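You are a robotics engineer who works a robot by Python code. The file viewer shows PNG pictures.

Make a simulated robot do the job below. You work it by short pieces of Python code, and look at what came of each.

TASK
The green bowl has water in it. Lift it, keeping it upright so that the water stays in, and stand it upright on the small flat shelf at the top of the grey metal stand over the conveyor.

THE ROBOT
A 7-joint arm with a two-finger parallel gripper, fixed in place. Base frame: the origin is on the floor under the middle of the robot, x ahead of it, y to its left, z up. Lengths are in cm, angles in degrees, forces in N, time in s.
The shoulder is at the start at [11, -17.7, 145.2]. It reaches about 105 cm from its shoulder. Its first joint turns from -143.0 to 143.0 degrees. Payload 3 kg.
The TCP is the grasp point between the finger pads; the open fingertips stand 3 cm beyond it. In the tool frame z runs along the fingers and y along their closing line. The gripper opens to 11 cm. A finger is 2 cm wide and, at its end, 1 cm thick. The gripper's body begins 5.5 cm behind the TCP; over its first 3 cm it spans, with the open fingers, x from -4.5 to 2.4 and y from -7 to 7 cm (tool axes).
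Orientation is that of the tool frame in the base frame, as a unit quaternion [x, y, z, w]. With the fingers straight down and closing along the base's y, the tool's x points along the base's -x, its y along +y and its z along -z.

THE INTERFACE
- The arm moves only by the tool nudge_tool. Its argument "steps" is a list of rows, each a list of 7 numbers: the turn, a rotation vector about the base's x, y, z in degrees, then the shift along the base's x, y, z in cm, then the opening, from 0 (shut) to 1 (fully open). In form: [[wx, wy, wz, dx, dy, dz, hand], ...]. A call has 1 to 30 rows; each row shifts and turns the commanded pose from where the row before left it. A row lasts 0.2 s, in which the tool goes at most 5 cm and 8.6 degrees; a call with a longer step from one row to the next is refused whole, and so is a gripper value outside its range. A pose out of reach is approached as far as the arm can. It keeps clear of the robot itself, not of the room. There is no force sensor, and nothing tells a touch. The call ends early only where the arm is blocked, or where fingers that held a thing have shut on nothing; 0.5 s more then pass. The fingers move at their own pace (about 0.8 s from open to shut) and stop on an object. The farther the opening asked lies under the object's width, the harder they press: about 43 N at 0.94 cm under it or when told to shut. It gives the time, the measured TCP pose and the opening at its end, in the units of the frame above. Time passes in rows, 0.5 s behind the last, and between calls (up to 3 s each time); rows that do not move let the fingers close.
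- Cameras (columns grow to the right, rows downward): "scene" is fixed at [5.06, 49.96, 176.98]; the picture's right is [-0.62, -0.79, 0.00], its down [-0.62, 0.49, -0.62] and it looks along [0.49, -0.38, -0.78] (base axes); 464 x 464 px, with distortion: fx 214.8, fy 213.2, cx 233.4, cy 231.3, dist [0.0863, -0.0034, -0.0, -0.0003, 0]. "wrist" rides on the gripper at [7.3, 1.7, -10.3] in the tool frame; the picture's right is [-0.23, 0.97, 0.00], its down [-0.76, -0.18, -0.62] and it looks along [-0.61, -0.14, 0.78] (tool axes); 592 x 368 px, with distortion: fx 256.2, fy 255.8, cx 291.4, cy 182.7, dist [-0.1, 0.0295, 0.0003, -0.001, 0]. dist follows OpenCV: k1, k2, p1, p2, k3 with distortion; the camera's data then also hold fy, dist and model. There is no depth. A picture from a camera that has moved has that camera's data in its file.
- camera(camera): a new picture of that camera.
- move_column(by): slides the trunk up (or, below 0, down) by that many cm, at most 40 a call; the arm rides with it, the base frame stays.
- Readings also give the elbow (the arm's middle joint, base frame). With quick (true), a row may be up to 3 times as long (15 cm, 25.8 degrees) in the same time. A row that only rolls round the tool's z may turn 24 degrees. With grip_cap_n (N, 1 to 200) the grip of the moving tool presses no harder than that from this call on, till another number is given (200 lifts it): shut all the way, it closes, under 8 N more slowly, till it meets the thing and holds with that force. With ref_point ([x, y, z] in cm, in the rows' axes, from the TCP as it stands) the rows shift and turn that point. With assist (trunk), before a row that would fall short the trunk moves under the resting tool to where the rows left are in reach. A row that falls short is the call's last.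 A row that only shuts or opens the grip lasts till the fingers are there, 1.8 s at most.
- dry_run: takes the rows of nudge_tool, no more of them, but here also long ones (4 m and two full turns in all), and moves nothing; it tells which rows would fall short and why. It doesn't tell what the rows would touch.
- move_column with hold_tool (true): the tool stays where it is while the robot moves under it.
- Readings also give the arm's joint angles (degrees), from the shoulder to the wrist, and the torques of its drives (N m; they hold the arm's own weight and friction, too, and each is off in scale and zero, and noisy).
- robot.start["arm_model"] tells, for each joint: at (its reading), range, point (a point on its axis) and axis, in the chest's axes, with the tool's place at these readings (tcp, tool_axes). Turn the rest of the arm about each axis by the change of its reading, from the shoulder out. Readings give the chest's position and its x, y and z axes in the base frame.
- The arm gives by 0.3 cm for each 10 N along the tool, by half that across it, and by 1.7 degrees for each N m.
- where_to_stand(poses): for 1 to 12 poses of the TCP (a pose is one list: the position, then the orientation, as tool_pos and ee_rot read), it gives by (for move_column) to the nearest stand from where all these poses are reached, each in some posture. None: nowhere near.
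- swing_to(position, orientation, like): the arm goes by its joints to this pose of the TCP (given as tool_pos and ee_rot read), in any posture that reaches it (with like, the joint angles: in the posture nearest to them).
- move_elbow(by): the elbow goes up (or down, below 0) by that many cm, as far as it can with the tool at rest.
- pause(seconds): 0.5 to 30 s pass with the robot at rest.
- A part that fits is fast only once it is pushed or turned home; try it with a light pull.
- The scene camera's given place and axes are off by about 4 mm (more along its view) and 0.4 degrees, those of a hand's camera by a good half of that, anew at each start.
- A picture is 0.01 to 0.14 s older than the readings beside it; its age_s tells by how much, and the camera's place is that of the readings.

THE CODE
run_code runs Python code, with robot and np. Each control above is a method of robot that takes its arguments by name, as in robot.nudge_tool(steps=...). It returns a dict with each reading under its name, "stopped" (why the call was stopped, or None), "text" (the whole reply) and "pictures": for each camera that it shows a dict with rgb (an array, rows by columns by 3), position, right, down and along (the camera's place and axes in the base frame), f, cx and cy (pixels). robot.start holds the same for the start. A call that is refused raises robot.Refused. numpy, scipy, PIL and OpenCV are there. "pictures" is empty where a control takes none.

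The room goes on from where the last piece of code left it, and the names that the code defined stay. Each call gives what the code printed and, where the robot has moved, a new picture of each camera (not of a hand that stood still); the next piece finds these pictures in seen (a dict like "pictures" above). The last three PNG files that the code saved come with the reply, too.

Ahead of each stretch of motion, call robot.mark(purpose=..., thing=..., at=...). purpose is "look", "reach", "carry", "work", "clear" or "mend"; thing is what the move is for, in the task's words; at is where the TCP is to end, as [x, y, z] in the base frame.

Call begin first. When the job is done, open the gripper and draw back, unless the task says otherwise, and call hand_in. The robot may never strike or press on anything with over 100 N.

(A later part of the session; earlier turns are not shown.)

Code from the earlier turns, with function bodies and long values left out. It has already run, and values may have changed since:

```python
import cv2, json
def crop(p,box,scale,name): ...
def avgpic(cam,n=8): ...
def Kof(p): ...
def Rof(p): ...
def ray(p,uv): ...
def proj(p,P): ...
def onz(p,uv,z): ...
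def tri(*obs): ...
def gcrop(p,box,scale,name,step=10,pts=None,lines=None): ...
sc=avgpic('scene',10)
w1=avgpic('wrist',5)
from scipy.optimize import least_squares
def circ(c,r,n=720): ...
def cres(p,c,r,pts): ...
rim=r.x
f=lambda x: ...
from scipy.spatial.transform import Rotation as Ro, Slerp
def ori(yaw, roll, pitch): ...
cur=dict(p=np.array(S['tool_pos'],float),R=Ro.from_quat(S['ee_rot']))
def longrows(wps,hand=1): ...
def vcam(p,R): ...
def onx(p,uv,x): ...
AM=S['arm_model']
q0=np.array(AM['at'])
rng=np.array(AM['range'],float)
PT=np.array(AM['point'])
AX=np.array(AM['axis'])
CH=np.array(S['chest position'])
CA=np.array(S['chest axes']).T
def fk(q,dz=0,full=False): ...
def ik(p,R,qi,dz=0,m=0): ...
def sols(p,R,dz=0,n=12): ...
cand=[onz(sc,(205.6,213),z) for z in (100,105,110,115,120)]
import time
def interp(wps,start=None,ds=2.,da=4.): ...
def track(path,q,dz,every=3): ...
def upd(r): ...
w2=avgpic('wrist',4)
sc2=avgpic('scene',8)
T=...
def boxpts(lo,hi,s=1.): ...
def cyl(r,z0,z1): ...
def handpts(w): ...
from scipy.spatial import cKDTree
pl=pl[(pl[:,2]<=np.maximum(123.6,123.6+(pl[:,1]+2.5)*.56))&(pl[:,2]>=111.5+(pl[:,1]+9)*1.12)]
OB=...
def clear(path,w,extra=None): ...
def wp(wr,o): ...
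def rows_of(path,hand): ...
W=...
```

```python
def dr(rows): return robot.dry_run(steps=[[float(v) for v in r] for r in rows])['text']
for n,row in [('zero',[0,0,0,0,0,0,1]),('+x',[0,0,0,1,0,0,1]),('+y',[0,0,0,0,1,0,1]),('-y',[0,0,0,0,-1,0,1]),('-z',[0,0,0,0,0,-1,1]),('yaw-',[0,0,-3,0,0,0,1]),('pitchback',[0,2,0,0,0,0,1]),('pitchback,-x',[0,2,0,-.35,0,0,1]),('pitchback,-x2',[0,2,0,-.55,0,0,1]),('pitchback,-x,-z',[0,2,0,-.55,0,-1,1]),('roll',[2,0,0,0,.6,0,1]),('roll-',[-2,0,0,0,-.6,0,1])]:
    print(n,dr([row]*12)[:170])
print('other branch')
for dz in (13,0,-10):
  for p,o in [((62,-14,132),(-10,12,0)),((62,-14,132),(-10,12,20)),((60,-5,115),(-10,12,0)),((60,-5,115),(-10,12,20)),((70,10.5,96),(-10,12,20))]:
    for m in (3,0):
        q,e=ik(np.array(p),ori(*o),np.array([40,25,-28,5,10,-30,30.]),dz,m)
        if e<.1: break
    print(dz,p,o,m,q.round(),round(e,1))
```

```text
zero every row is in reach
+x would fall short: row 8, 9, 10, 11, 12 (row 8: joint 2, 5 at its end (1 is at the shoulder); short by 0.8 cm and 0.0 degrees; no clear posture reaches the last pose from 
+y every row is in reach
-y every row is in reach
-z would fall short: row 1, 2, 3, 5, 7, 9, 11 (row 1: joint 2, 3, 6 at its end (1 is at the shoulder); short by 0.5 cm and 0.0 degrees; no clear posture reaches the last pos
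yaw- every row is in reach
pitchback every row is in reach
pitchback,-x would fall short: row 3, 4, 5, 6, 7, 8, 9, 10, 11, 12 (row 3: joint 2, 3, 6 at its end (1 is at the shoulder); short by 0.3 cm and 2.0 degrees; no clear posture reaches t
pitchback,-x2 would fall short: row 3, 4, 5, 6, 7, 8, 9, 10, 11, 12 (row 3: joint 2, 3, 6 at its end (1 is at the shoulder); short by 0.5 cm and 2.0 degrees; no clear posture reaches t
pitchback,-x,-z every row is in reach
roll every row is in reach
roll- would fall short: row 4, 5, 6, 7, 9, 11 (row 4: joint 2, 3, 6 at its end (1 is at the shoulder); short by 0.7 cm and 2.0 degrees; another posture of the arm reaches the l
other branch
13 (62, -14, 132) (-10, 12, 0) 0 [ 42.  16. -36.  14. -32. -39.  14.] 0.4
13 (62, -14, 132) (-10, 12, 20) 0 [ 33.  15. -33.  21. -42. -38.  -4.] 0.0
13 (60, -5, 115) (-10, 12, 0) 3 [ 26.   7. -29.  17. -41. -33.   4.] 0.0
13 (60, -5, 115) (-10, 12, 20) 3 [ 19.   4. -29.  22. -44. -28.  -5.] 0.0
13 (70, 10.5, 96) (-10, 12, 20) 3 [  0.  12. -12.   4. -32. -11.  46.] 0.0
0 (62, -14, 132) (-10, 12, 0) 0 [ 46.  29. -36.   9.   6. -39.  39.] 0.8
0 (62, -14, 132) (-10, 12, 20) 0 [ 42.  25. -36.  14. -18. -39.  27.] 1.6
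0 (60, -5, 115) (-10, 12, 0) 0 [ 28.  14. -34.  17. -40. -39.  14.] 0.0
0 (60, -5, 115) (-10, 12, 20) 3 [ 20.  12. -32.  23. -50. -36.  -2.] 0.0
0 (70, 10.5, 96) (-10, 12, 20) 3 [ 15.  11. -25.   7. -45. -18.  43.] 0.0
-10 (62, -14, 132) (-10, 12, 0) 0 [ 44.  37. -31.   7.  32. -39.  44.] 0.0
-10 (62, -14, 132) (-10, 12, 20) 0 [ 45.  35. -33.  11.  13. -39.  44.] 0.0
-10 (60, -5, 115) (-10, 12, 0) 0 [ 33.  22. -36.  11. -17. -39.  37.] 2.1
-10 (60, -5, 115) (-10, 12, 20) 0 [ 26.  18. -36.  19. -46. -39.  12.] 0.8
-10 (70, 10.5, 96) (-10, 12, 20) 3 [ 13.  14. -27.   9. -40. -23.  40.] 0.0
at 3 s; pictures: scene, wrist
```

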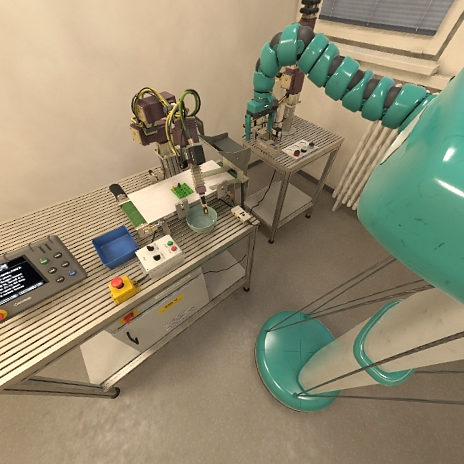

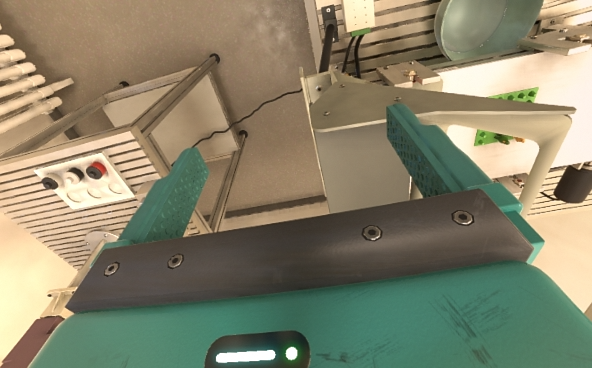

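```python
t=time.time()
for A in [[((65,-11,128),ori(0,8,-16)),((60,-6,120),ori(-8,18,-22)),((59,-1,112),ori(-15,27,-15))],
          [((65,-12,127),ori(0,6,-16)),((60,-7,119),ori(-10,18,-20)),((58,-1,111),ori(-18,27,-12))],
          [((63,-12,123),ori(-3,6,-22)),((59,-7,116),ori(-12,18,-20)),((57,-1,110),ori(-20,27,-12))],
          [((63,-9,125),ori(-3,14,-20)),((60,-5,118),ori(-10,24,-20)),((58,-1,112),ori(-15,30,-15))]]:
    print(clear(interp(A),8), proj(vcam(*A[-1]),cand).round().tolist())
    for o in [(-30,14,5),(-30,14,15)]:
        G=ori(*o)
        W=A+[((68,10,103),G),((68.4,11.3,96),G),((62,9,97),G),((58,-5,106),G),((58,-22,112),G),((70,-32,122),G),((75,-30,132),G),((77,-14.6,132),G),((77,-14.6,128.5),G)]
        print(o,dr(longrows(W))[:170])
print(time.time()-t)
```

```text
{'stand': (4.7, [59.6, -4.0, 116.8]), 'conv': (13.0, [59.0, -1.0, 112.0]), 'box': (10.3, [59.0, -1.0, 112.0])} [[403.0, 144.0], [444.0, 106.0], [505.0, 49.0], [649.0, -76.0], [3429.0, -2347.0]]
(-30, 14, 5) would fall short: row 2, 3, 4, 5, 6, 7, 8, 9, 10 (row 2: joint 3, 6 at its end (1 is at the shoulder); short by 7.2 cm and 8.0 degrees; another posture of the arm reaches
(-30, 14, 15) would fall short: row 2, 3, 4, 5, 6, 7, 8, 9, 10, 11, 12 (row 2: joint 3, 6 at its end (1 is at the shoulder); short by 7.2 cm and 8.0 degrees; another posture of the arm
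{'stand': (4.6, [62.5, -9.5, 123.0]), 'conv': (13.7, [58.0, -1.0, 111.0]), 'box': (10.5, [58.0, -1.0, 111.0])} [[412.0, 135.0], [455.0, 97.0], [523.0, 37.0], [735.0, -136.0], [10530.0, -7927.0]]
(-30, 14, 5) would fall short: row 2, 3, 4, 5, 6, 7, 8, 9, 10 (row 2: joint 3, 6 at its end (1 is at the shoulder); short by 8.5 cm and 12.0 degrees; another posture of the arm reache
(-30, 14, 15) would fall short: row 2, 3, 4, 5, 6, 7, 8, 9, 10, 11, 12 (row 2: joint 3, 6 at its end (1 is at the shoulder); short by 8.5 cm and 12.0 degrees; another posture of the ar
{'stand': (3.8, [62.2, -11.0, 121.6]), 'conv': (14.0, [57.0, -1.0, 110.0]), 'box': (11.0, [57.0, -1.0, 110.0])} [[422.0, 137.0], [467.0, 99.0], [541.0, 37.0], [820.0, -176.0], [22025.0, -16274.0]]
(-30, 14, 5) would fall short: row 2, 3, 4, 5, 6, 7, 8, 9, 10 (row 2: joint 3, 6 at its end (1 is at the shoulder); short by 8.2 cm and 13.0 degrees; another posture of the arm reache
(-30, 14, 15) would fall short: row 2, 3, 4, 5, 6, 7, 8, 9, 10, 11, 12 (row 2: joint 3, 6 at its end (1 is at the shoulder); short by 8.2 cm and 13.0 degrees; another posture of the ar
{'stand': (4.5, [62.4, -8.2, 123.6]), 'conv': (13.9, [58.0, -1.0, 112.0]), 'box': (11.0, [58.0, -1.0, 112.0])} [[396.0, 151.0], [435.0, 115.0], [491.0, 63.0], [601.0, -34.0], [1664.0, -891.0]]
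(-30, 14, 5) would fall short: row 2, 3, 4, 5, 6, 7, 8, 9, 10 (row 2: joint 3, 6 at its end (1 is at the shoulder); short by 8.1 cm and 11.0 degrees; another posture of the arm reache
(-30, 14, 15) would fall short: row 2, 3, 4, 5, 6, 7, 8, 9, 10, 11, 12 (row 2: joint 3, 6 at its end (1 is at the shoulder); short by 8.1 cm and 11.0 degrees; another posture of the ar
3.7806975841522217
at 3 s; pictures: scene, wrist
```

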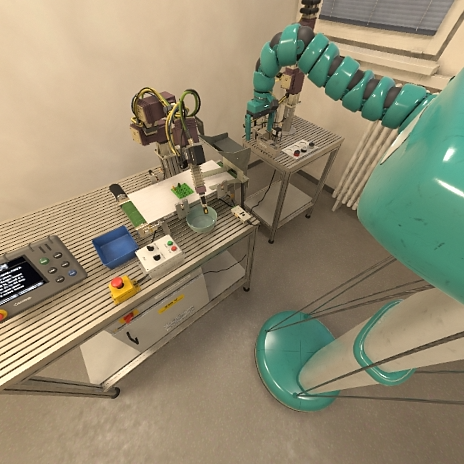

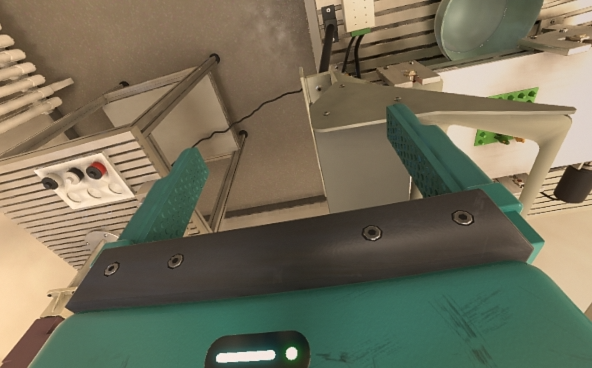

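```python
def ikfix(p,R,qi,dz,j,val,lim=False):
    M=R.as_matrix(); idx=[i for i in range(7) if i!=j]
    def f(x):
        q=np.empty(7); q[idx]=x; q[j]=val
        a,B=fk(q,dz); return np.r_[a-p,30*cv2.Rodrigues(B@M.T)[0].ravel()]
    r=least_squares(f,np.array(qi,float)[idx],method='lm',max_nfev=300)
    q=np.empty(7); q[idx]=r.x; q[j]=val; return q,np.linalg.norm(r.fun)
for p,o in [((65,-11,128),(0,8,-16)),((62.5,-8.5,124),(-4,13,-19)),((60,-6,120),(-8,18,-22)),((69.2,-14.2,122),(0,0,0)),((59,-1,112),(-15,27,-15))]:
    print(p,o); q=cur['q']
    for v in (8,5,2,-1,-4,-8,-12):
        q2,e=ikfix(np.array(p),ori(*o),q,13,3,v)
        if e<.05: q=q2
        print('    ',q2.round(1),round(e,2))
print(dr([[0,0,0,0,0,-1,1]]*30))
print(dr([[0,0,0,0,0,-2,1]]*15))
print(dr([[0,0,0,0,0,-4,1]]*8))
print(dr([[0,2,0,-.55,0,-1,1]]*8+[[0,0,0,0,0,-1.5,1]]*20))
print(dr([[0,2,0,-.55,0,-1,1]]*8+[[0,0,0,-.5,0,-1.5,1]]*20))
print(dr([[0,2,0,-.55,0,-1,1]]*8+[[0,0,0,-1,0,-1.5,1]]*20))
```

```text
(65, -11, 128) (0, 8, -16)
     [  52.7   28.8  -37.2    8.  -166.9   44.1 -151.2] 0.0
     [  51.6   32.1  -35.2    5.  -158.    41.1 -152.6] 0.0
     [  48.8   34.8  -33.     2.  -152.5   38.5 -156.6] 0.0
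     [  44.3   36.7  -30.2   -1.  -150.    36.3 -162. ] 0.0
     [  37.7   37.8  -26.2   -4.  -150.6   34.3 -168.1] 0.0
     [  21.6   38.1  -15.3   -8.  -158.8   31.6 -177. ] 0.0
     [   7.6   39.    -4.7  -12.  -167.3   27.4 -183.7] 2.85
(62.5, -8.5, 124) (-4, 13, -19)
     [  56.8   23.6  -41.8    8.  -178.    43.2 -148.9] 0.0
     [  55.8   28.2  -39.2    5.  -163.3   39.8 -148.2] 0.0
     [  53.    31.9  -36.7    2.  -153.9   36.9 -151.6] 0.0
     [  48.9   34.4  -33.9   -1.  -148.4   34.5 -157.1] 0.0
     [  43.    36.   -30.3   -4.  -146.3   32.5 -163.5] 0.0
     [  31.1   36.9  -22.5   -8.  -149.    30.  -172.8] 0.0
     [   7.2   37.    -4.3  -12.  -162.7   26.9 -183.1] 1.09
(60, -6, 120) (-8, 18, -22)
     [  60.    14.2  -47.     8.  -204.8   42.7 -153.1] 0.0
     [  60.1   21.6  -43.4    5.  -178.1   39.  -146.5] 0.0
     [  57.    27.3  -40.1    2.  -161.1   35.4 -147.9] 0.0
     [  52.7   31.   -37.1   -1.  -151.2   32.6 -153.2] 0.0
     [  47.2   33.3  -33.6   -4.  -145.7   30.5 -160. ] 0.0
     [  37.    34.9  -27.1   -8.  -143.8   28.  -170.2] 0.0
     [  17.4   35.1  -12.3  -12.  -151.4   25.6 -181.8] 0.0
(69.2, -14.2, 122) (0, 0, 0)
     [  55.9   23.1  -43.4    8.  -203.8   39.5 -161.3] 0.0
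     [  55.6   28.3  -40.7    5.  -185.5   36.4 -156. ] 0.0
     [  52.6   32.2  -37.8    2.  -173.6   33.2 -156. ] 0.0
     [  47.7   34.7  -34.6   -1.  -166.9   30.4 -159. ] 0.0
     [  41.1   36.1  -30.3   -4.  -164.1   27.8 -163.5] 0.0
     [  27.3   36.6  -21.    -8.  -166.3   24.5 -171. ] 0.0
     [   6.5   36.9   -4.8  -12.  -176.    20.2 -179.2] 1.83
(59, -1, 112) (-15, 27, -15)
     [ 125.9   85.5  -27.1    8.    21.2   22.7 -174.5] 6.71
     [  65.    -5.5  -51.4    5.  -259.6   33.9 -161.7] 0.0
     [  67.9    3.   -48.6    2.  -231.    32.4 -149.1] 0.0
     [  77.   -12.7  -49.8   -1.  -277.3   33.3 -152.5] 1.34
     [ 102.9  -24.7  -37.7   -4.  -313.6   34.5 -156. ] 1.5
     [ 119.   -23.6  -29.5   -8.  -311.    36.2 -147.3] 2.35
     [ 132.3  -22.5  -22.9  -12.  -310.1   37.8 -139.1] 4.19
would fall short: row 1, 2, 3, 5, 7, 9, 11, 13, 15, 17, 18, 20 (row 1: joint 2, 3, 6 at its end (1 is at the shoulder); short by 0.5 cm and 0.0 degrees; another posture of the arm reaches the last pose; with assist the robot looks for a place from which the rows are in reach)
would fall short: row 1, 2, 3, 4, 5, 6, 7, 8, 10, 11, 12, 13 (row 1: joint 2, 3, 6 at its end (1 is at the shoulder); short by 1.5 cm and 0.0 degrees; another posture of the arm reaches the last pose; with assist the robot looks for a place from which the rows are in reach)
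would fall short: row 1, 2, 3, 4, 5, 6, 7, 8 (row 1: joint 2, 3, 6 at its end (1 is at the shoulder); short by 3.5 cm and 0.0 degrees; another posture of the arm reaches the last pose; with assist the robot looks for a place from which the rows are in reach)
would fall short: row 23, 24, 25, 26, 27, 28 (row 23: joint 5, 7 at its end (1 is at the shoulder); short by 1.6 cm and 0.0 degrees; another posture of the arm reaches the last pose; with assist the robot looks for a place from which the rows are in reach)
would fall short: row 9, 10, 11, 12, 13, 14, 15, 16, 17, 18, 19, 20, 21, 22, 23, 24, 25, 26, 27, 28 (row 9: joint 3, 6 at its end (1 is at the shoulder); short by 0.6 cm and 0.0 degrees; another posture of the arm reaches the last pose; with assist the robot looks for a place from which the rows are in reach)
would fall short: row 9, 10, 11, 12, 13, 14, 15, 16, 17, 18, 19, 20, 21, 22, 23, 24, 25, 26, 27, 28 (row 9: joint 3, 6 at its end (1 is at the shoulder); short by 1.2 cm and 0.0 degrees; another posture of the arm reaches the last pose; with assist the robot looks for a place from which the rows are in reach)
at 3 s; pictures: scene, wrist
```

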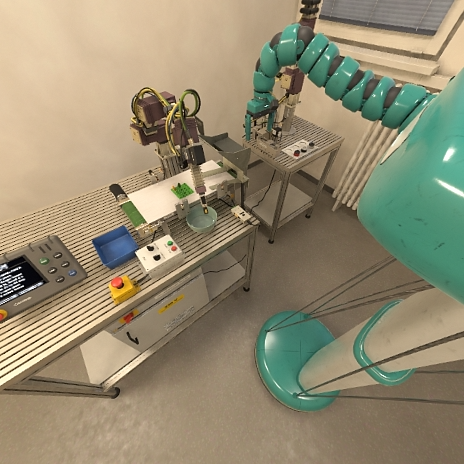

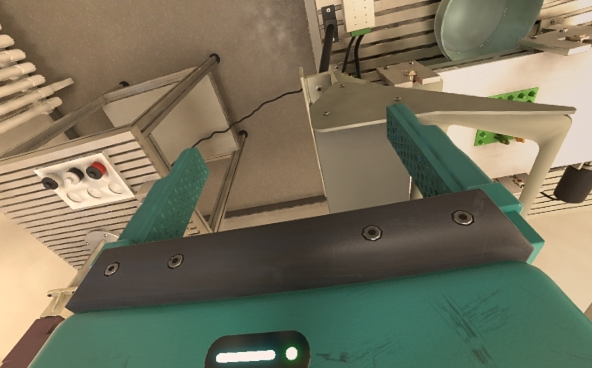

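```python
def swingpath(qa,qb,dz,n=40):
    out=[]
    for s in np.linspace(0,1,n):
        p,M=fk(qa+(qb-qa)*s,dz); out.append((p,Ro.from_matrix(M)))
    return out
def dev(P):
    X=np.array([p for p,_ in P]); a,b=X[0],X[-1]; u=b-a
    s=np.clip((X-a)@u/(u@u),0,1); d=np.linalg.norm(X-a-s[:,None]*u,axis=1)
    return round(d.max(),1),round(min(a[2],b[2])-X[:,2].min(),1),X.min(0).round().tolist(),X.max(0).round().tolist()
dz=cur['dz']
for p,o in [((57,-4,114),(20,15,20)),((55,-8,112),(20,15,20)),((55,-4,108),(20,15,20)),((52,-10,108),(15,15,20))]:
    R=ori(*o); print(p,o,proj(vcam(p,R),cand+[[72,17.6,97]]).round().tolist())
    q=np.array([20,4,-29,18,-44,-28,-20.])
    for v in (-34,-26,-15,0):
        q,e=ikfix(np.array(p),R,q,dz,2,v)
        P=swingpath(cur['q'],q,dz)
        print('   ',q.round(),round(e,2),dev(P),clear(P,11)['stand'])
```

```text
(57, -4, 114) (20, 15, 20) [[378.0, 132.0], [426.0, 131.0], [489.0, 130.0], [583.0, 128.0], [838.0, 111.0], [374.0, 127.0]]
    [ 26.   1. -34.  21. -44. -29. -40.] 0.0 (np.float64(35.6), np.float64(0.0), [57.0, -16.0, 114.0], [80.0, 12.0, 163.0]) (0.1, [72.3, -13.3, 126.2])
    [ 19.   5. -26.  22. -28. -33. -31.] 0.0 (np.float64(37.1), np.float64(0.0), [57.0, -16.0, 114.0], [80.0, 11.0, 165.0]) (0.2, [72.6, -12.8, 126.6])
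    [  7.   9. -15.  23.  -8. -36. -17.] 0.0 (np.float64(39.0), np.float64(0.0), [57.0, -15.0, 114.0], [81.0, 11.0, 167.0]) (0.2, [71.0, -10.1, 124.2])
    [ -9.  10.   0.  24.  19. -36.   0.] 0.0 (np.float64(40.1), np.float64(0.0), [57.0, -14.0, 114.0], [82.0, 10.0, 169.0]) (0.1, [71.5, -7.9, 124.1])
(55, -8, 112) (20, 15, 20) [[402.0, 148.0], [449.0, 149.0], [512.0, 151.0], [606.0, 153.0], [867.0, 151.0], [395.0, 141.0]]
    [ 31.  -1. -34.  23. -43. -29. -51.] 0.0 (np.float64(34.0), np.float64(0.0), [55.0, -21.0, 112.0], [80.0, 10.0, 162.0]) (1.8, [70.3, -18.7, 123.4])
    [ 24.   3. -26.  24. -28. -33. -40.] 0.0 (np.float64(35.5), np.float64(0.0), [55.0, -21.0, 112.0], [80.0, 9.0, 164.0]) (0.6, [70.7, -18.1, 123.8])
    [ 12.   7. -15.  24.  -7. -36. -24.] 0.0 (np.float64(37.6), np.float64(0.0), [55.0, -21.0, 112.0], [81.0, 9.0, 167.0]) (0.2, [71.5, -16.3, 124.4])
    [ -4.   9.   0.  25.  20. -36.  -4.] 0.0 (np.float64(38.8), np.float64(0.0), [55.0, -19.0, 112.0], [82.0, 8.0, 168.0]) (0.1, [72.3, -13.6, 124.4])
(55, -4, 108) (20, 15, 20) [[395.0, 172.0], [447.0, 178.0], [518.0, 185.0], [633.0, 197.0], [1136.0, 237.0], [389.0, 163.0]]
    [ 30.  -4. -34.  21. -44. -24. -47.] 0.0 (np.float64(32.8), np.float64(0.0), [55.0, -16.0, 108.0], [81.0, 11.0, 159.0]) (0.2, [73.9, -15.1, 123.3])
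    [ 21.   1. -26.  22. -28. -28. -37.] 0.0 (np.float64(34.6), np.float64(0.0), [55.0, -16.0, 108.0], [82.0, 10.0, 161.0]) (0.1, [72.1, -13.2, 120.6])
    [  8.   5. -15.  23.  -8. -32. -22.] 0.0 (np.float64(36.6), np.float64(0.0), [55.0, -15.0, 108.0], [82.0, 10.0, 164.0]) (0.1, [74.8, -12.6, 124.2])
    [ -9.   7.   0.  23.  18. -32.  -4.] 0.0 (np.float64(37.7), np.float64(0.0), [55.0, -14.0, 108.0], [83.0, 10.0, 165.0]) (0.1, [75.2, -9.8, 123.7])
(52, -10, 108) (15, 15, 20) [[432.0, 166.0], [483.0, 170.0], [553.0, 175.0], [677.0, 183.0], [1254.0, 205.0], [425.0, 157.0]]
    [ 35.  -5. -34.  23. -42. -26. -57.] 0.0 (np.float64(31.9), np.float64(0.0), [52.0, -25.0, 108.0], [80.0, 8.0, 161.0]) (4.0, [72.3, -24.2, 125.2])
    [ 28.  -0. -26.  24. -27. -30. -45.] 0.0 (np.float64(33.4), np.float64(0.0), [52.0, -25.0, 108.0], [80.0, 8.0, 163.0]) (2.9, [72.6, -23.6, 125.5])
    [ 15.   4. -15.  25.  -8. -34. -27.] 0.0 (np.float64(35.4), np.float64(0.0), [52.0, -23.0, 108.0], [81.0, 8.0, 165.0]) (1.3, [69.4, -19.2, 119.9])
    [ -2.   5.   0.  26.  19. -34.  -4.] 0.0 (np.float64(36.6), np.float64(0.0), [52.0, -21.0, 108.0], [82.0, 8.0, 166.0]) (0.1, [74.5, -18.2, 126.0])
at 3 s; pictures: none, as the robot has not moved
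```

```python
OB['purple']=np.vstack([boxpts((50,15,104),(68,26,150),2.),boxpts((68,8,122),(100,22,155),2.)])
OB['table']=boxpts((55,-9,87),(130,40,89),2.)
OB['table2']=np.vstack([boxpts((80,-100,87),(140,-50,95),3.)])
ALL=cKDTree(np.vstack(list(OB.values())))
Hs=np.vstack([boxpts((-1,-6.5,-5.5),(1,6.5,3),3),boxpts((-4.5,-7,-11),(2.4,7,-5.5),3),boxpts((5,-1.5,-14),(10.5,5,-8.5),3),cyl(5,-20,-11)[::7]])
def armclear(q,dz):
    F=fk(q,dz,True); X=np.vstack([np.linspace(F[i],F[i+1],5) for i in (2,3,4)]); return ALL.query(X)[0].min()-6
def seg(qa,qb,n=14):
    X=[];C=[]
    for s in np.linspace(0,1,n):
        q=qa+(qb-qa)*s; p,M=fk(q,dz); X.append(p); C.append(ALL.query(p+Hs@M.T)[0].min())
    X=np.array(X); a,b=X[0],X[-1]; u=b-a
    s=np.clip((X-a)@u/(u@u),0,1); d=np.linalg.norm(X-a-s[:,None]*u,axis=1)
    return np.linalg.norm(np.diff(X,axis=0),axis=1).sum(),d.max(),min(a[2],b[2])-X[:,2].min(),np.array(C)
from scipy.optimize import minimize
pL,RL=np.array([55,-6,113.]),ori(20,15,25)
qL,e=ikfix(pL,RL,np.array([20,4,-29,18,-44,-28,-20.]),dz,2,-20); print(qL,e)
def cost(qm):
    c=0
    for k,(a,b) in enumerate([(cur['q'],qm),(qm,qL)]):
        L,d,sk,C=seg(a,b); need=np.full(len(C),11.)
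        if k==0: need[:3]=[5,7,9]
        c+=L+10*max(0,d-14)+10*max(0,sk-2)+10*np.maximum(0,need-C).sum()+.1*np.abs((b-a)*np.linalg.norm(AX,axis=1)).max()+.05*np.abs((b-a)*np.linalg.norm(AX,axis=1)).sum()
    return c
t=time.time()
for x0 in ([70,25,-30,-8,-90,0,-90],[45,20,-28,25,-90,0,-90],[65,20,-30,10,-90,0,-90]):
    r=minimize(cost,x0,method='Powell',bounds=[(a+2,b-2) for a,b in rng],options=dict(maxfev=50)) if False else minimize(cost,x0,method='Nelder-Mead',bounds=[(a+2,b-2) for a,b in rng],options=dict(maxfev=350,initial_simplex=np.vstack([x0,x0+np.diag([10,4,6,4,25,8,30])])))
    print(r.x.round(),round(r.fun,1),fk(r.x,dz)[0].round(),fk(r.x,dz)[1][:,2].round(2),time.time()-t)
    for a,b in [(cur['q'],r.x),(r.x,qL)]:
        L,d,sk,C=seg(a,b); print('   ',round(L),round(d),round(sk,1),C.round())
```

```text
[ 14.23381056   5.58993379 -20.          25.06280295 -14.74939048
 -34.15388317 -29.08198677] 4.207379078851762e-14
[  49.   -5.   -8.   35.  -91.   20. -169.] 225.8 [ 55. -20. 128.] [0.87 0.12 0.47] 5.2685911655426025
    55 14 0.1 [ 7.  7.  8. 10. 12. 12. 12. 12. 11. 11. 12. 11. 11. 13.]
    58 14 0.1 [13. 15. 18. 20. 20. 20. 21. 21. 19. 16. 12. 10. 10. 12.]
[  55.   14.  -30.   30. -158.   28. -170.] 302.2 [ 76. -35. 152.] [0.93 0.11 0.35] 10.788449764251709
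    45 15 0.0 [ 7.  8.  9. 11. 11. 12. 13. 16. 18. 21. 21. 22. 23. 24.]
    78 14 0.0 [24. 23. 25. 23. 22. 20. 20. 19. 15. 11.  8.  6.  8. 12.]
[  96.    1.  -24.   33. -110.   37. -164.] 250.7 [ 49. -51. 135.] [ 0.94 -0.02  0.33] 17.051020860671997
    56 14 0.0 [ 7.  8.  9. 11. 14. 17. 21. 25. 29. 33. 37. 39. 41. 41.]
    80 14 0.0 [41. 38. 38. 37. 37. 33. 30. 29. 26. 20. 14.  9. 10. 12.]
at 3 s; pictures: none, as the robot has not moved
```

```python
def cost1(qm):
    L,d,sk,C=seg(cur['q'],qm); need=np.full(len(C),12.); need[:4]=[5,7,8,10]
    p,M=fk(qm,dz); ang=np.degrees((Ro.from_matrix(M)*RL.inv()).magnitude())
    return L+10*max(0,d-16)+10*max(0,sk-2)+10*np.maximum(0,need-C).sum()+np.linalg.norm(p-pL)+.4*ang+10*max(0,p[0]-57)
bd=[(-139,139),(-12,35),(-32,32),(-15,35),(-70,70),(-37,-8),(-150,150)]
for x0 in ([45,-5,-8,33,-40,-9,-90],[60,-8,-15,33,-50,-12,-60],[30,-8,0,33,-60,-9,-120]):
    r=minimize(cost1,x0,method='Nelder-Mead',bounds=bd,options=dict(maxfev=1200,initial_simplex=np.vstack([x0,x0+np.diag([10,4,6,-4,25,-8,30])])))
    p,M=fk(r.x,dz)
    print(r.x.round(),round(r.fun,1),p.round(),M[:,2].round(2),np.degrees((Ro.from_matrix(M)*RL.inv()).magnitude()).round())
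    L,d,sk,C=seg(cur['q'],r.x); print('   ',round(L),round(d,1),round(sk,1),C.round())
    print(np.array([p for p,_ in swingpath(cur['q'],r.x,dz,8)]).round().tolist()); print(fk(r.x,dz,True).round().tolist())
```

```text
[  8. -12.  32.  32.  18.  -8.  55.] 156.4 [ 39. -18. 116.] [ 0.81  0.21 -0.55] 38.0
    89 19.2 0.0 [ 7.  7.  8. 12. 14. 12. 12. 12. 12. 13. 14. 18. 23. 28.]
[[69.0, -14.0, 133.0], [78.0, -6.0, 140.0], [83.0, -11.0, 146.0], [82.0, -21.0, 141.0], [73.0, -27.0, 133.0], [62.0, -28.0, 126.0], [51.0, -24.0, 121.0], [39.0, -18.0, 116.0]]
[[11.0, -18.0, 158.0], [21.0, -19.0, 143.0], [15.0, -14.0, 133.0], [8.0, -37.0, 122.0], [14.0, -34.0, 120.0], [24.0, -22.0, 127.0], [29.0, -21.0, 123.0], [39.0, -18.0, 116.0]]
[  7. -12.  32.  32.  19.  -8.  54.] 156.7 [ 40. -19. 116.] [ 0.8   0.21 -0.56] 37.0
    89 19.2 0.0 [ 7.  7.  8. 11. 14. 12. 12. 12. 12. 13. 14. 18. 23. 28.]
[[69.0, -14.0, 133.0], [78.0, -6.0, 140.0], [83.0, -10.0, 146.0], [82.0, -21.0, 142.0], [73.0, -27.0, 133.0], [62.0, -28.0, 126.0], [51.0, -24.0, 120.0], [40.0, -19.0, 116.0]]
[[11.0, -18.0, 158.0], [21.0, -19.0, 143.0], [15.0, -14.0, 133.0], [8.0, -37.0, 122.0], [14.0, -34.0, 120.0], [24.0, -23.0, 126.0], [29.0, -21.0, 123.0], [40.0, -19.0, 116.0]]
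[  7. -11.  32.  32.  19.  -8.  53.] 157.1 [ 41. -19. 115.] [ 0.81  0.19 -0.55] 38.0
    89 19.4 0.0 [ 7.  7.  8. 11. 14. 13. 12. 12. 12. 13. 13. 17. 22. 28.]
[[69.0, -14.0, 133.0], [78.0, -6.0, 140.0], [83.0, -10.0, 146.0], [82.0, -20.0, 142.0], [74.0, -27.0, 133.0], [62.0, -28.0, 126.0], [52.0, -25.0, 120.0], [41.0, -19.0, 115.0]]
[[11.0, -18.0, 158.0], [21.0, -19.0, 143.0], [15.0, -14.0, 133.0], [9.0, -37.0, 122.0], [15.0, -34.0, 120.0], [25.0, -23.0, 126.0], [30.0, -22.0, 123.0], [41.0, -19.0, 115.0]]
at 3 s; pictures: none, as the robot has not moved
```

```python
pL,RL=np.array([55,-6,112.]),ori(20,15,28)
qL,e=ikfix(pL,RL,qL,dz,2,-22); print(qL.round(1),e,proj(vcam(pL,RL),cand+[[72,17.6,97],[64.5,17.6,97]]).round().tolist())
bd=[(-139,139),(-8,35),(-33,33),(-15,34),(-150,150),(-36,36),(-162,162)]
best=[]
for x0 in ([49,-5,-8,33,-91,20,-160],[45,0,-18,32,-90,10,-130],[30,0,5,32,-90,10,-110]):
  for it in range(2):
    r=minimize(cost,x0,method='Nelder-Mead',bounds=bd,options=dict(maxfev=600,initial_simplex=np.vstack([x0,x0+np.diag([8,3,6,-3,20,-6,25])]))); x0=r.x
  best.append((r.fun,r.x))
  print(r.x.round(),round(r.fun,1),fk(r.x,dz,True).round().tolist())
  for a,b in [(cur['q'],r.x),(r.x,qL)]:
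        L,d,sk,C=seg(a,b); print('   ',round(L),round(d),round(sk,1),C.round(),np.array([p for p,_ in swingpath(a,b,dz,7)]).round().tolist())
```

```text
[ 16.3   3.9 -22.   25.  -16.5 -31.9 -33.5] 3.8765706809576265e-14 [[387.0, 125.0], [435.0, 128.0], [497.0, 133.0], [586.0, 139.0], [800.0, 142.0], [382.0, 117.0], [404.0, 78.0]]
[  46.   -5.   -4.   34.  -82.   16. -162.] 215.5 [[11.0, -18.0, 158.0], [18.0, -25.0, 143.0], [19.0, -20.0, 131.0], [19.0, -16.0, 106.0], [22.0, -20.0, 109.0], [36.0, -21.0, 118.0], [41.0, -21.0, 121.0], [53.0, -20.0, 128.0]]
    60 15 0.3 [ 7.  7.  8. 11. 12. 12. 12. 12. 11. 11. 12. 11. 12. 14.] [[69.0, -14.0, 133.0], [76.0, -10.0, 137.0], [81.0, -13.0, 141.0], [81.0, -21.0, 139.0], [75.0, -26.0, 134.0], [65.0, -26.0, 128.0], [53.0, -20.0, 128.0]]
    54 14 0.4 [14. 16. 18. 20. 20. 20. 20. 20. 19. 17. 13. 11. 10. 11.] [[53.0, -20.0, 128.0], [52.0, -27.0, 132.0], [52.0, -32.0, 130.0], [54.0, -34.0, 124.0], [57.0, -29.0, 117.0], [58.0, -18.0, 112.0], [55.0, -6.0, 112.0]]
[  46.   -5.   -4.   34.  -84.   16. -161.] 215.3 [[11.0, -18.0, 158.0], [18.0, -25.0, 143.0], [19.0, -20.0, 131.0], [20.0, -16.0, 106.0], [23.0, -20.0, 109.0], [37.0, -21.0, 118.0], [42.0, -21.0, 121.0], [53.0, -21.0, 128.0]]
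    59 15 0.2 [ 7.  7.  8. 11. 12. 12. 12. 12. 11. 11. 12. 11. 11. 14.] [[69.0, -14.0, 133.0], [76.0, -9.0, 137.0], [81.0, -13.0, 141.0], [81.0, -20.0, 140.0], [75.0, -26.0, 134.0], [65.0, -26.0, 129.0], [53.0, -21.0, 128.0]]
    54 14 0.3 [14. 16. 18. 20. 20. 20. 20. 20. 19. 17. 13. 11. 10. 11.] [[53.0, -21.0, 128.0], [52.0, -27.0, 132.0], [52.0, -32.0, 131.0], [54.0, -34.0, 125.0], [57.0, -29.0, 117.0], [58.0, -18.0, 113.0], [55.0, -6.0, 112.0]]
[  43.   -6.    1.   31.  -64.   13. -162.] 217.7 [[11.0, -18.0, 158.0], [19.0, -25.0, 143.0], [19.0, -20.0, 132.0], [15.0, -18.0, 106.0], [19.0, -22.0, 108.0], [34.0, -21.0, 116.0], [39.0, -21.0, 119.0], [51.0, -22.0, 125.0]]
    63 15 0.1 [ 7.  7.  8. 11. 12. 12. 12. 12. 11. 12. 11. 11. 13. 17.] [[69.0, -14.0, 133.0], [76.0, -9.0, 137.0], [81.0, -13.0, 141.0], [81.0, -21.0, 139.0], [74.0, -27.0, 132.0], [63.0, -27.0, 127.0], [51.0, -22.0, 125.0]]
    49 14 1.0 [17. 17. 19. 20. 20. 20. 19. 19. 18. 16. 13. 11. 10. 11.] [[51.0, -22.0, 125.0], [52.0, -29.0, 127.0], [53.0, -33.0, 125.0], [55.0, -33.0, 119.0], [57.0, -27.0, 114.0], [58.0, -17.0, 111.0], [55.0, -6.0, 112.0]]
at 3 s; pictures: none, as the robot has not moved
```

```python
bd=[(-139,139),(0,35),(-30,30),(-15,33),(-150,150),(-36,36),(-158,158)]
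best=[]
for x0 in ([55,1,-12,28,-85,12,-150],[60,2,-22,24,-80,5,-130]):
  for it in range(2):
    r=minimize(cost,x0,method='Nelder-Mead',bounds=bd,options=dict(maxfev=600,initial_simplex=np.vstack([x0,x0+np.diag([8,3,6,-3,20,-6,25])]))); x0=r.x
  best.append((r.fun,r.x))
  print(r.x.round(),round(r.fun,1),fk(r.x,dz,True).round().tolist())
  for a,b in [(cur['q'],r.x),(r.x,qL)]:
        L,d,sk,C=seg(a,b); print('   ',round(L),round(d),round(sk,1),C.round(),np.array([p for p,_ in swingpath(a,b,dz,7)]).round().tolist())
qm=min(best,key=lambda a:a[0])[1]; pm,Mm=fk(qm,dz); Rm=Ro.from_matrix(Mm)
print('sensitivity')
for dv in (-8,-4,4,8):
    q,e=ikfix(pm,Rm,qm,dz,2,qm[2]+dv); L,d,sk,C=seg(cur['q'],q,30); print(q.round(),round(e,2),round(d),C.min().round(1),C[6:].min().round(1))
```

```text
[  40.    0.    2.   30.  -77.   13. -156.] 235.1 [[11.0, -18.0, 158.0], [19.0, -24.0, 143.0], [21.0, -21.0, 131.0], [23.0, -25.0, 105.0], [27.0, -29.0, 109.0], [42.0, -27.0, 116.0], [47.0, -26.0, 119.0], [59.0, -24.0, 125.0]]
    58 17 0.0 [ 7.  7.  8. 12. 12. 12. 12. 12. 12. 11. 12. 12. 11. 11.] [[69.0, -14.0, 133.0], [77.0, -10.0, 138.0], [82.0, -13.0, 141.0], [83.0, -21.0, 140.0], [79.0, -27.0, 134.0], [70.0, -28.0, 129.0], [59.0, -24.0, 125.0]]
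    50 10 0.4 [11. 12. 15. 16. 16. 16. 16. 17. 16. 15. 11. 10. 10. 11.] [[59.0, -24.0, 125.0], [58.0, -29.0, 130.0], [58.0, -33.0, 129.0], [59.0, -33.0, 124.0], [60.0, -28.0, 117.0], [59.0, -18.0, 112.0], [55.0, -6.0, 112.0]]
[  55.    7.  -14.   32. -120.   26. -158.] 243.2 [[11.0, -18.0, 158.0], [17.0, -26.0, 143.0], [22.0, -27.0, 132.0], [39.0, -30.0, 112.0], [39.0, -34.0, 117.0], [50.0, -38.0, 128.0], [55.0, -36.0, 130.0], [68.0, -34.0, 135.0]]
    45 16 0.0 [ 7.  8.  9. 11. 14. 15. 16. 17. 18. 18. 18. 18. 18. 18.] [[69.0, -14.0, 133.0], [75.0, -12.0, 137.0], [80.0, -15.0, 141.0], [81.0, -21.0, 143.0], [80.0, -28.0, 142.0], [75.0, -33.0, 138.0], [68.0, -34.0, 135.0]]
    70 14 0.0 [18. 18. 19. 20. 19. 20. 20. 19. 17. 13. 11.  9.  9. 11.] [[68.0, -34.0, 135.0], [64.0, -30.0, 144.0], [60.0, -33.0, 146.0], [59.0, -36.0, 140.0], [62.0, -32.0, 129.0], [62.0, -21.0, 118.0], [55.0, -6.0, 112.0]]
sensitivity
[  49.   -2.   -6.   30.  -84.   19. -161.] 0.0 14 6.6 8.4
[  44.   -1.   -2.   30.  -80.   16. -158.] 0.0 16 6.7 9.6
[  35.    1.    6.   29.  -64.   11. -167.] 0.0 17 6.7 10.0
[  32.    1.   10.   32.  -87.    8. -134.] 0.0 22 6.7 11.4
at 3 s; pictures: none, as the robot has not moved
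```

```python
qm=np.array([49,0,-7,31,-86,19,-159.]); pm,Mm=fk(qm,dz); Rm=Ro.from_matrix(Mm)
ok=True
for a,b in [(cur['q'],qm),(qm,qL)]:
    L,d,sk,C=seg(a,b,20); print(round(L),round(d),round(sk,1),C.round()); ok&=d<17 and C[4:].min()>8
print(pm,ok)
if ok:
    robot.mark(purpose='reach',thing='green bowl',at=pm.round(1).tolist())
    r=upd(robot.swing_to(position=pm.tolist(),orientation=Rm.as_quat().tolist(),like=qm.tolist()))
```

```text
52 15 0.0 [ 7.  7.  7.  8.  9. 11. 13. 13. 13. 14. 14. 14. 14. 13. 13. 14. 13. 13.
 12. 12.]
56 10 0.0 [12. 14. 16. 18. 18. 18. 18. 18. 19. 19. 19. 18. 17. 15. 13. 10. 10. 10.
 10. 11.]
[ 59.46566696 -25.17457949 130.09505246] True
Traceback (most recent call last):
  File "code23", line 8, in <module>
    r=upd(robot.swing_to(position=pm.tolist(),orientation=Rm.as_quat().tolist(),like=qm.tolist()))
          ~~~~~~~~~~~~~~^^^^^^^^^^^^^^^^^^^^^^^^^^^^^^^^^^^^^^^^^^^^^^^^^^^^^^^^^^^^^^^^^^^^^^^^^
Refused: it found no way there; nothing moved
at 3 s; pictures: scene, wrist
```

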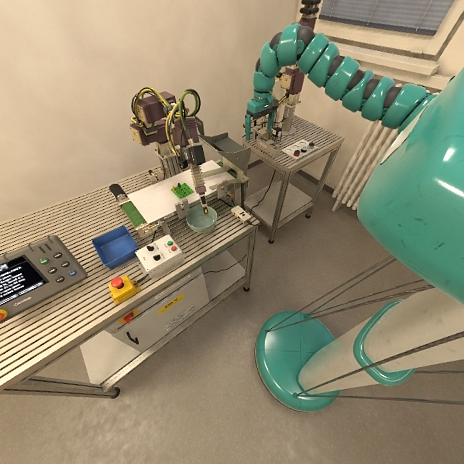

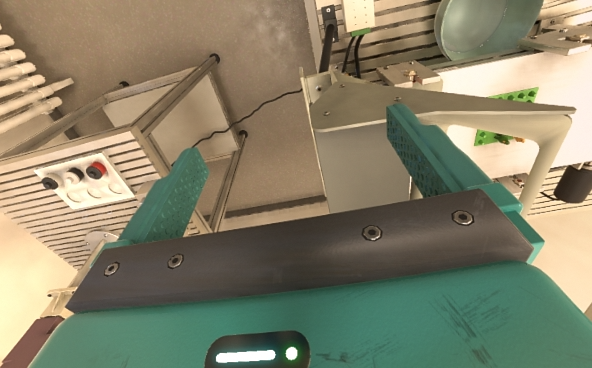

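```python
F=fk(cur['q'],dz,True)
gcrop(sc2,(230,0,464,200),5,'a.png',20,pts=F,lines=[F])
gcrop(sc,(230,40,464,240),5,'b.png',20,pts=fk(q0,0,True),lines=[fk(q0,0,True)])
print(robot.where_to_stand(poses=[[*pm.tolist(),*Rm.as_quat().tolist()]])['text'])
P=swingpath(cur['q'],qm,dz,16)[1:]+swingpath(qm,qL,dz,16)[1:]
print(dr(rows_of(P,1)))
print(fk(cur['q'],dz)[0],cur['p'])
```

```text
by: 0.0
would fall short: row 14, 15, 16, 22, 23, 24, 25, 26, 27, 28, 29, 30 (row 14: joint 7 at its end (1 is at the shoulder); short by 0.9 cm and 1.0 degrees; another posture of the arm reaches the last pose; with assist the robot looks for a place from which the rows are in reach)
[ 69.00657601 -14.17859928 132.9897316 ] [ 69.24 -14.22 132.45]
at 3 s; pictures: scene, wrist, a.png, b.png
```

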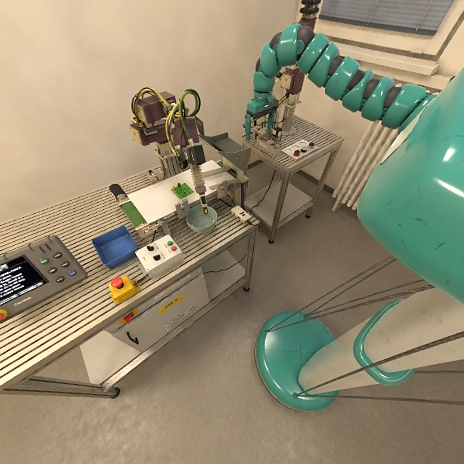

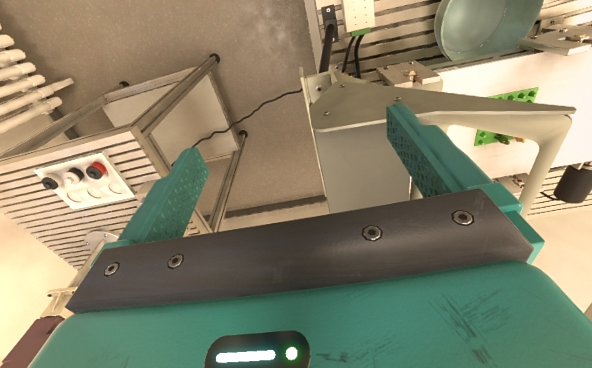

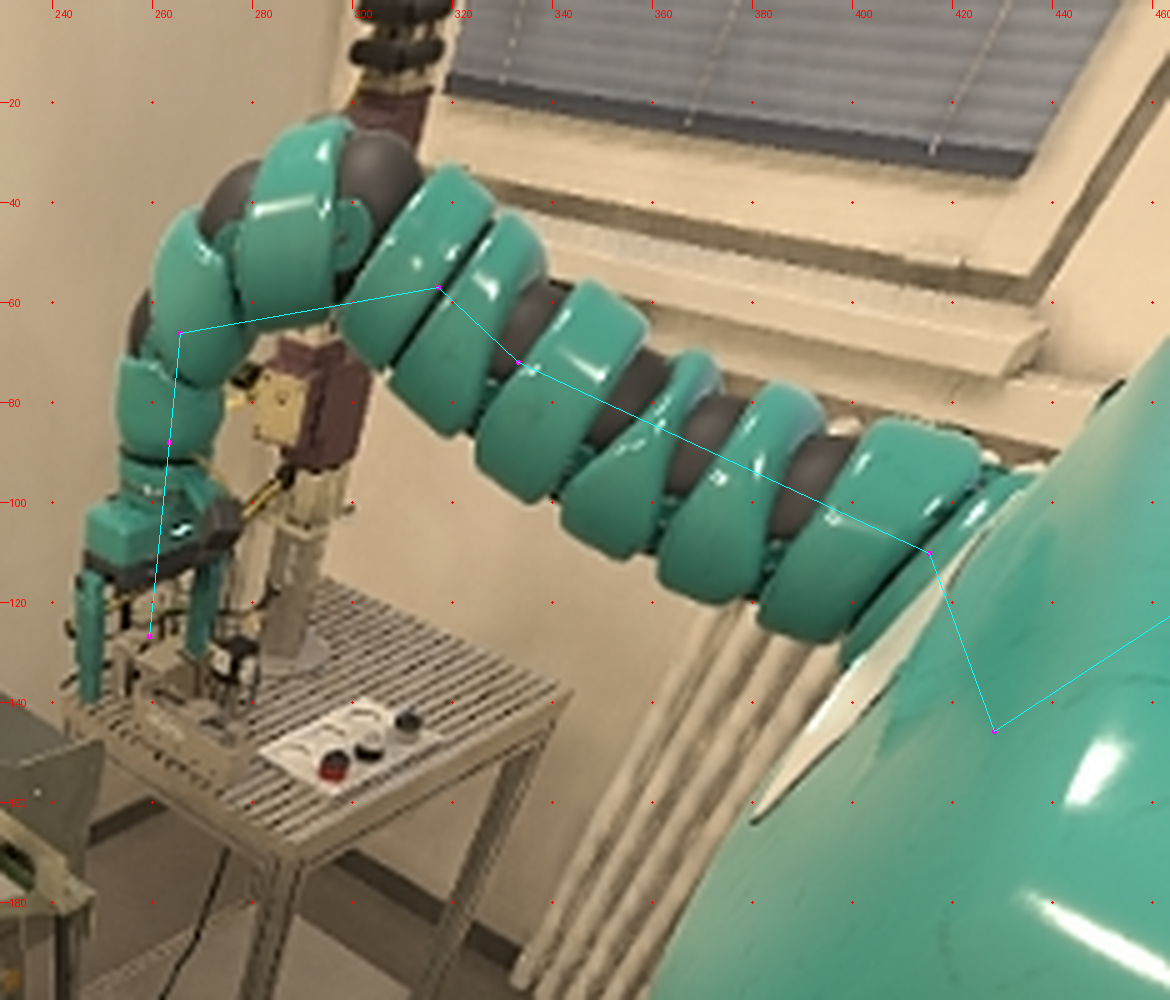

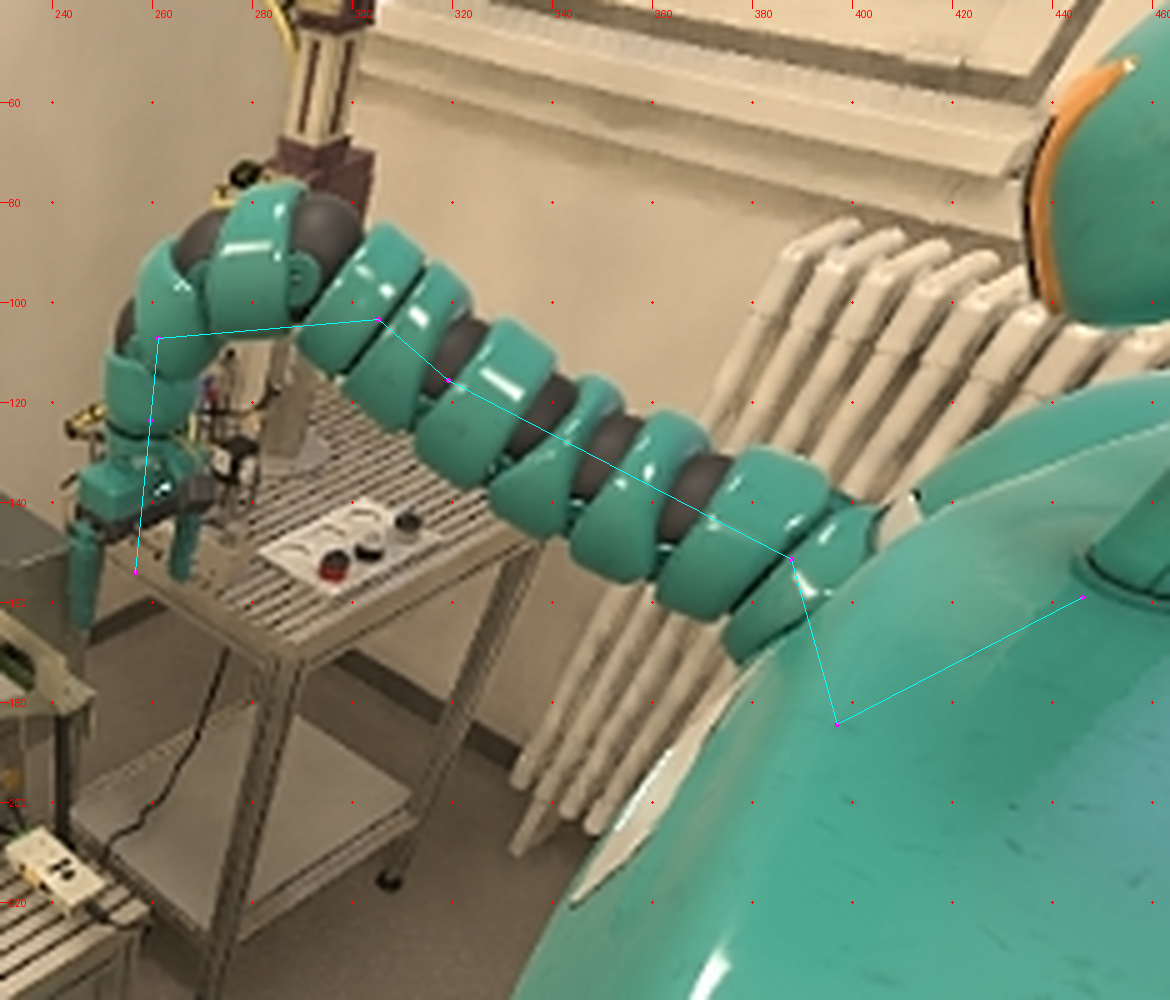

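```python
NS=[1,3,2,4,1,3,1]; UA=AX/np.linalg.norm(AX,axis=1)[:,None]
def rod(a,t):
    c,s=np.cos(t),np.sin(t); K=np.array([[0,-a[2],a[1]],[a[2],0,-a[0]],[-a[1],a[0],0]]); return np.eye(3)+s*K+(1-c)*K@K
d=UA[0].copy(); SJ=[]; prev=PT[0]
for i in range(7):
    if NS[i]==1: SJ.append((i,PT[i])); print(i,(PT[i]-prev)@d,d@UA[i])
    else:
        ds=[rod(UA[i],np.radians(q0[i])*k)@d for k in range(NS[i]+1)]
        A=np.c_[ds[0],sum(ds[1:NS[i]])]; (a,s),res,_,_=np.linalg.lstsq(A,PT[i]-prev,rcond=None); print(i,a,s,res)
        p=prev+a*ds[0]
        for k in range(NS[i]): SJ.append((i,p.copy())); p=p+s*ds[k+1]
        d=ds[-1]
    prev=PT[i]
TCP=np.array(AM['tcp']); TA=np.array(AM['tool_axes']).T
def fk(q,dz=0,full=False):
    R=np.eye(3); t=np.zeros(3); pts=[]; Rs=[rod(UA[i],np.radians(q[i]-q0[i])) for i in range(7)]
    for i,P in SJ:
        if full: pts.append(R@P+t)
        t=t+R@(P-Rs[i]@P); R=R@Rs[i]
    p=R@TCP+t; o=CH+[0,0,dz]
    if full: return np.array(pts+[p])@CA.T+o
    return CA@p+o,CA@R@TA
F=fk(cur['q'],dz,True); gcrop(sc2,(230,0,464,200),4,'a.png',20,pts=F,lines=[F])
print(fk(np.zeros(7),0,True).round(1)[[0,3,5,9,13,-1]])
# nearest x, ignoring limits of j5 and j7
def minx(y,z,R,dz,seed,m=1):
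    M=R.as_matrix()
    def con(q):
        a,B=fk(q,dz); return np.r_[a[1]-y,a[2]-z,30*cv2.Rodrigues(B@M.T)[0].ravel()]
    bd=[(a+m,b-m) for a,b in rng]; bd[4]=bd[6]=(-500,500)
    r=minimize(lambda q:max(fk(q,dz)[0][0],45),seed,method='SLSQP',bounds=bd,constraints=dict(type='eq',fun=con),options=dict(maxiter=150))
    return round(r.fun),r.x.round().tolist(),round(np.abs(con(r.x)).max(),1)
for o in [(0,12,0),(0,12,30),(0,12,-15)]:
  for z in (110,120,132):
    print(o,z,minx(-15,z,ori(*o),13,q0),minx(-15,z,ori(*o),13,np.array([0,5,0,25,0,-30,0.])))
```

```text
0 0.0 0.9999999999999999
1 8.499669106845472 6.5140814075380575 [4.1086812e-06]
2 6.519463588686731 6.515912268239392 [4.59199408e-05]
3 6.509800703323509 6.5143471536528255 [2.87405555e-05]
4 6.52602429383201 0.9999999874567218
5 5.896141722014992 6.5172589790197435 [2.79281959e-05]
6 6.0000648314830425 0.9999999807331477
[[ 11.  -17.7 145.3]
 [ 11.  -17.7 123.7]
 [ 11.  -17.7 110.7]
 [ 11.1 -17.7  84.7]
 [ 11.1 -17.7  59.2]
 [ 11.1 -17.7  39.7]]
(0, 12, 0) 110 (71, [54.0, 32.0, -35.0, -4.0, -161.0, 25.0, -168.0], np.float64(0.0)) (76, [6.0, 22.0, -2.0, 12.0, 11.0, -38.0, 2.0], np.float64(0.0))
(0, 12, 0) 120 (72, [55.0, 33.0, -35.0, 1.0, -160.0, 31.0, -164.0], np.float64(0.0)) (80, [3.0, 28.0, -0.0, 8.0, 13.0, -38.0, 2.0], np.float64(0.0))
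(0, 12, 0) 132 (70, [59.0, 35.0, -35.0, 6.0, -153.0, 38.0, -157.0], np.float64(0.0)) (80, [1.0, 34.0, 1.0, 3.0, 13.0, -38.0, 2.0], np.float64(0.0))
(0, 12, 30) 110 (82, [51.0, 33.0, -35.0, -7.0, -166.0, 11.0, -165.0], np.float64(0.0)) (68, [5.0, 8.0, -4.0, 30.0, 5.0, -38.0, 2.0], np.float64(0.0))
(0, 12, 30) 120 (84, [53.0, 34.0, -35.0, -2.0, -167.0, 18.0, -162.0], np.float64(0.0)) (78, [6.0, 16.0, -4.0, 24.0, 6.0, -38.0, 6.0], np.float64(0.0))
(0, 12, 30) 132 (83, [56.0, 35.0, -35.0, 3.0, -165.0, 25.0, -159.0], np.float64(0.0)) (84, [5.0, 24.0, -2.0, 18.0, 11.0, -38.0, 9.0], np.float64(0.0))
(0, 12, -15) 110 (65, [53.0, 32.0, -34.0, -3.0, -161.0, 30.0, -169.0], np.float64(0.0)) (73, [4.0, 26.0, -1.0, 5.0, 12.0, -38.0, -1.0], np.float64(0.0))
(0, 12, -15) 120 (65, [56.0, 32.0, -35.0, 2.0, -157.0, 37.0, -163.0], np.float64(0.0)) (75, [2.0, 32.0, 0.0, 1.0, 12.0, -38.0, -1.0], np.float64(0.0))
(0, 12, -15) 132 (75, [20.0, 36.0, -12.0, 0.0, -158.0, 38.0, -169.0], np.float64(3.4)) (81, [6.0, 36.0, -3.0, 3.0, 6.0, -38.0, -2.0], np.float64(10.4))
at 3 s; pictures: a.png
```

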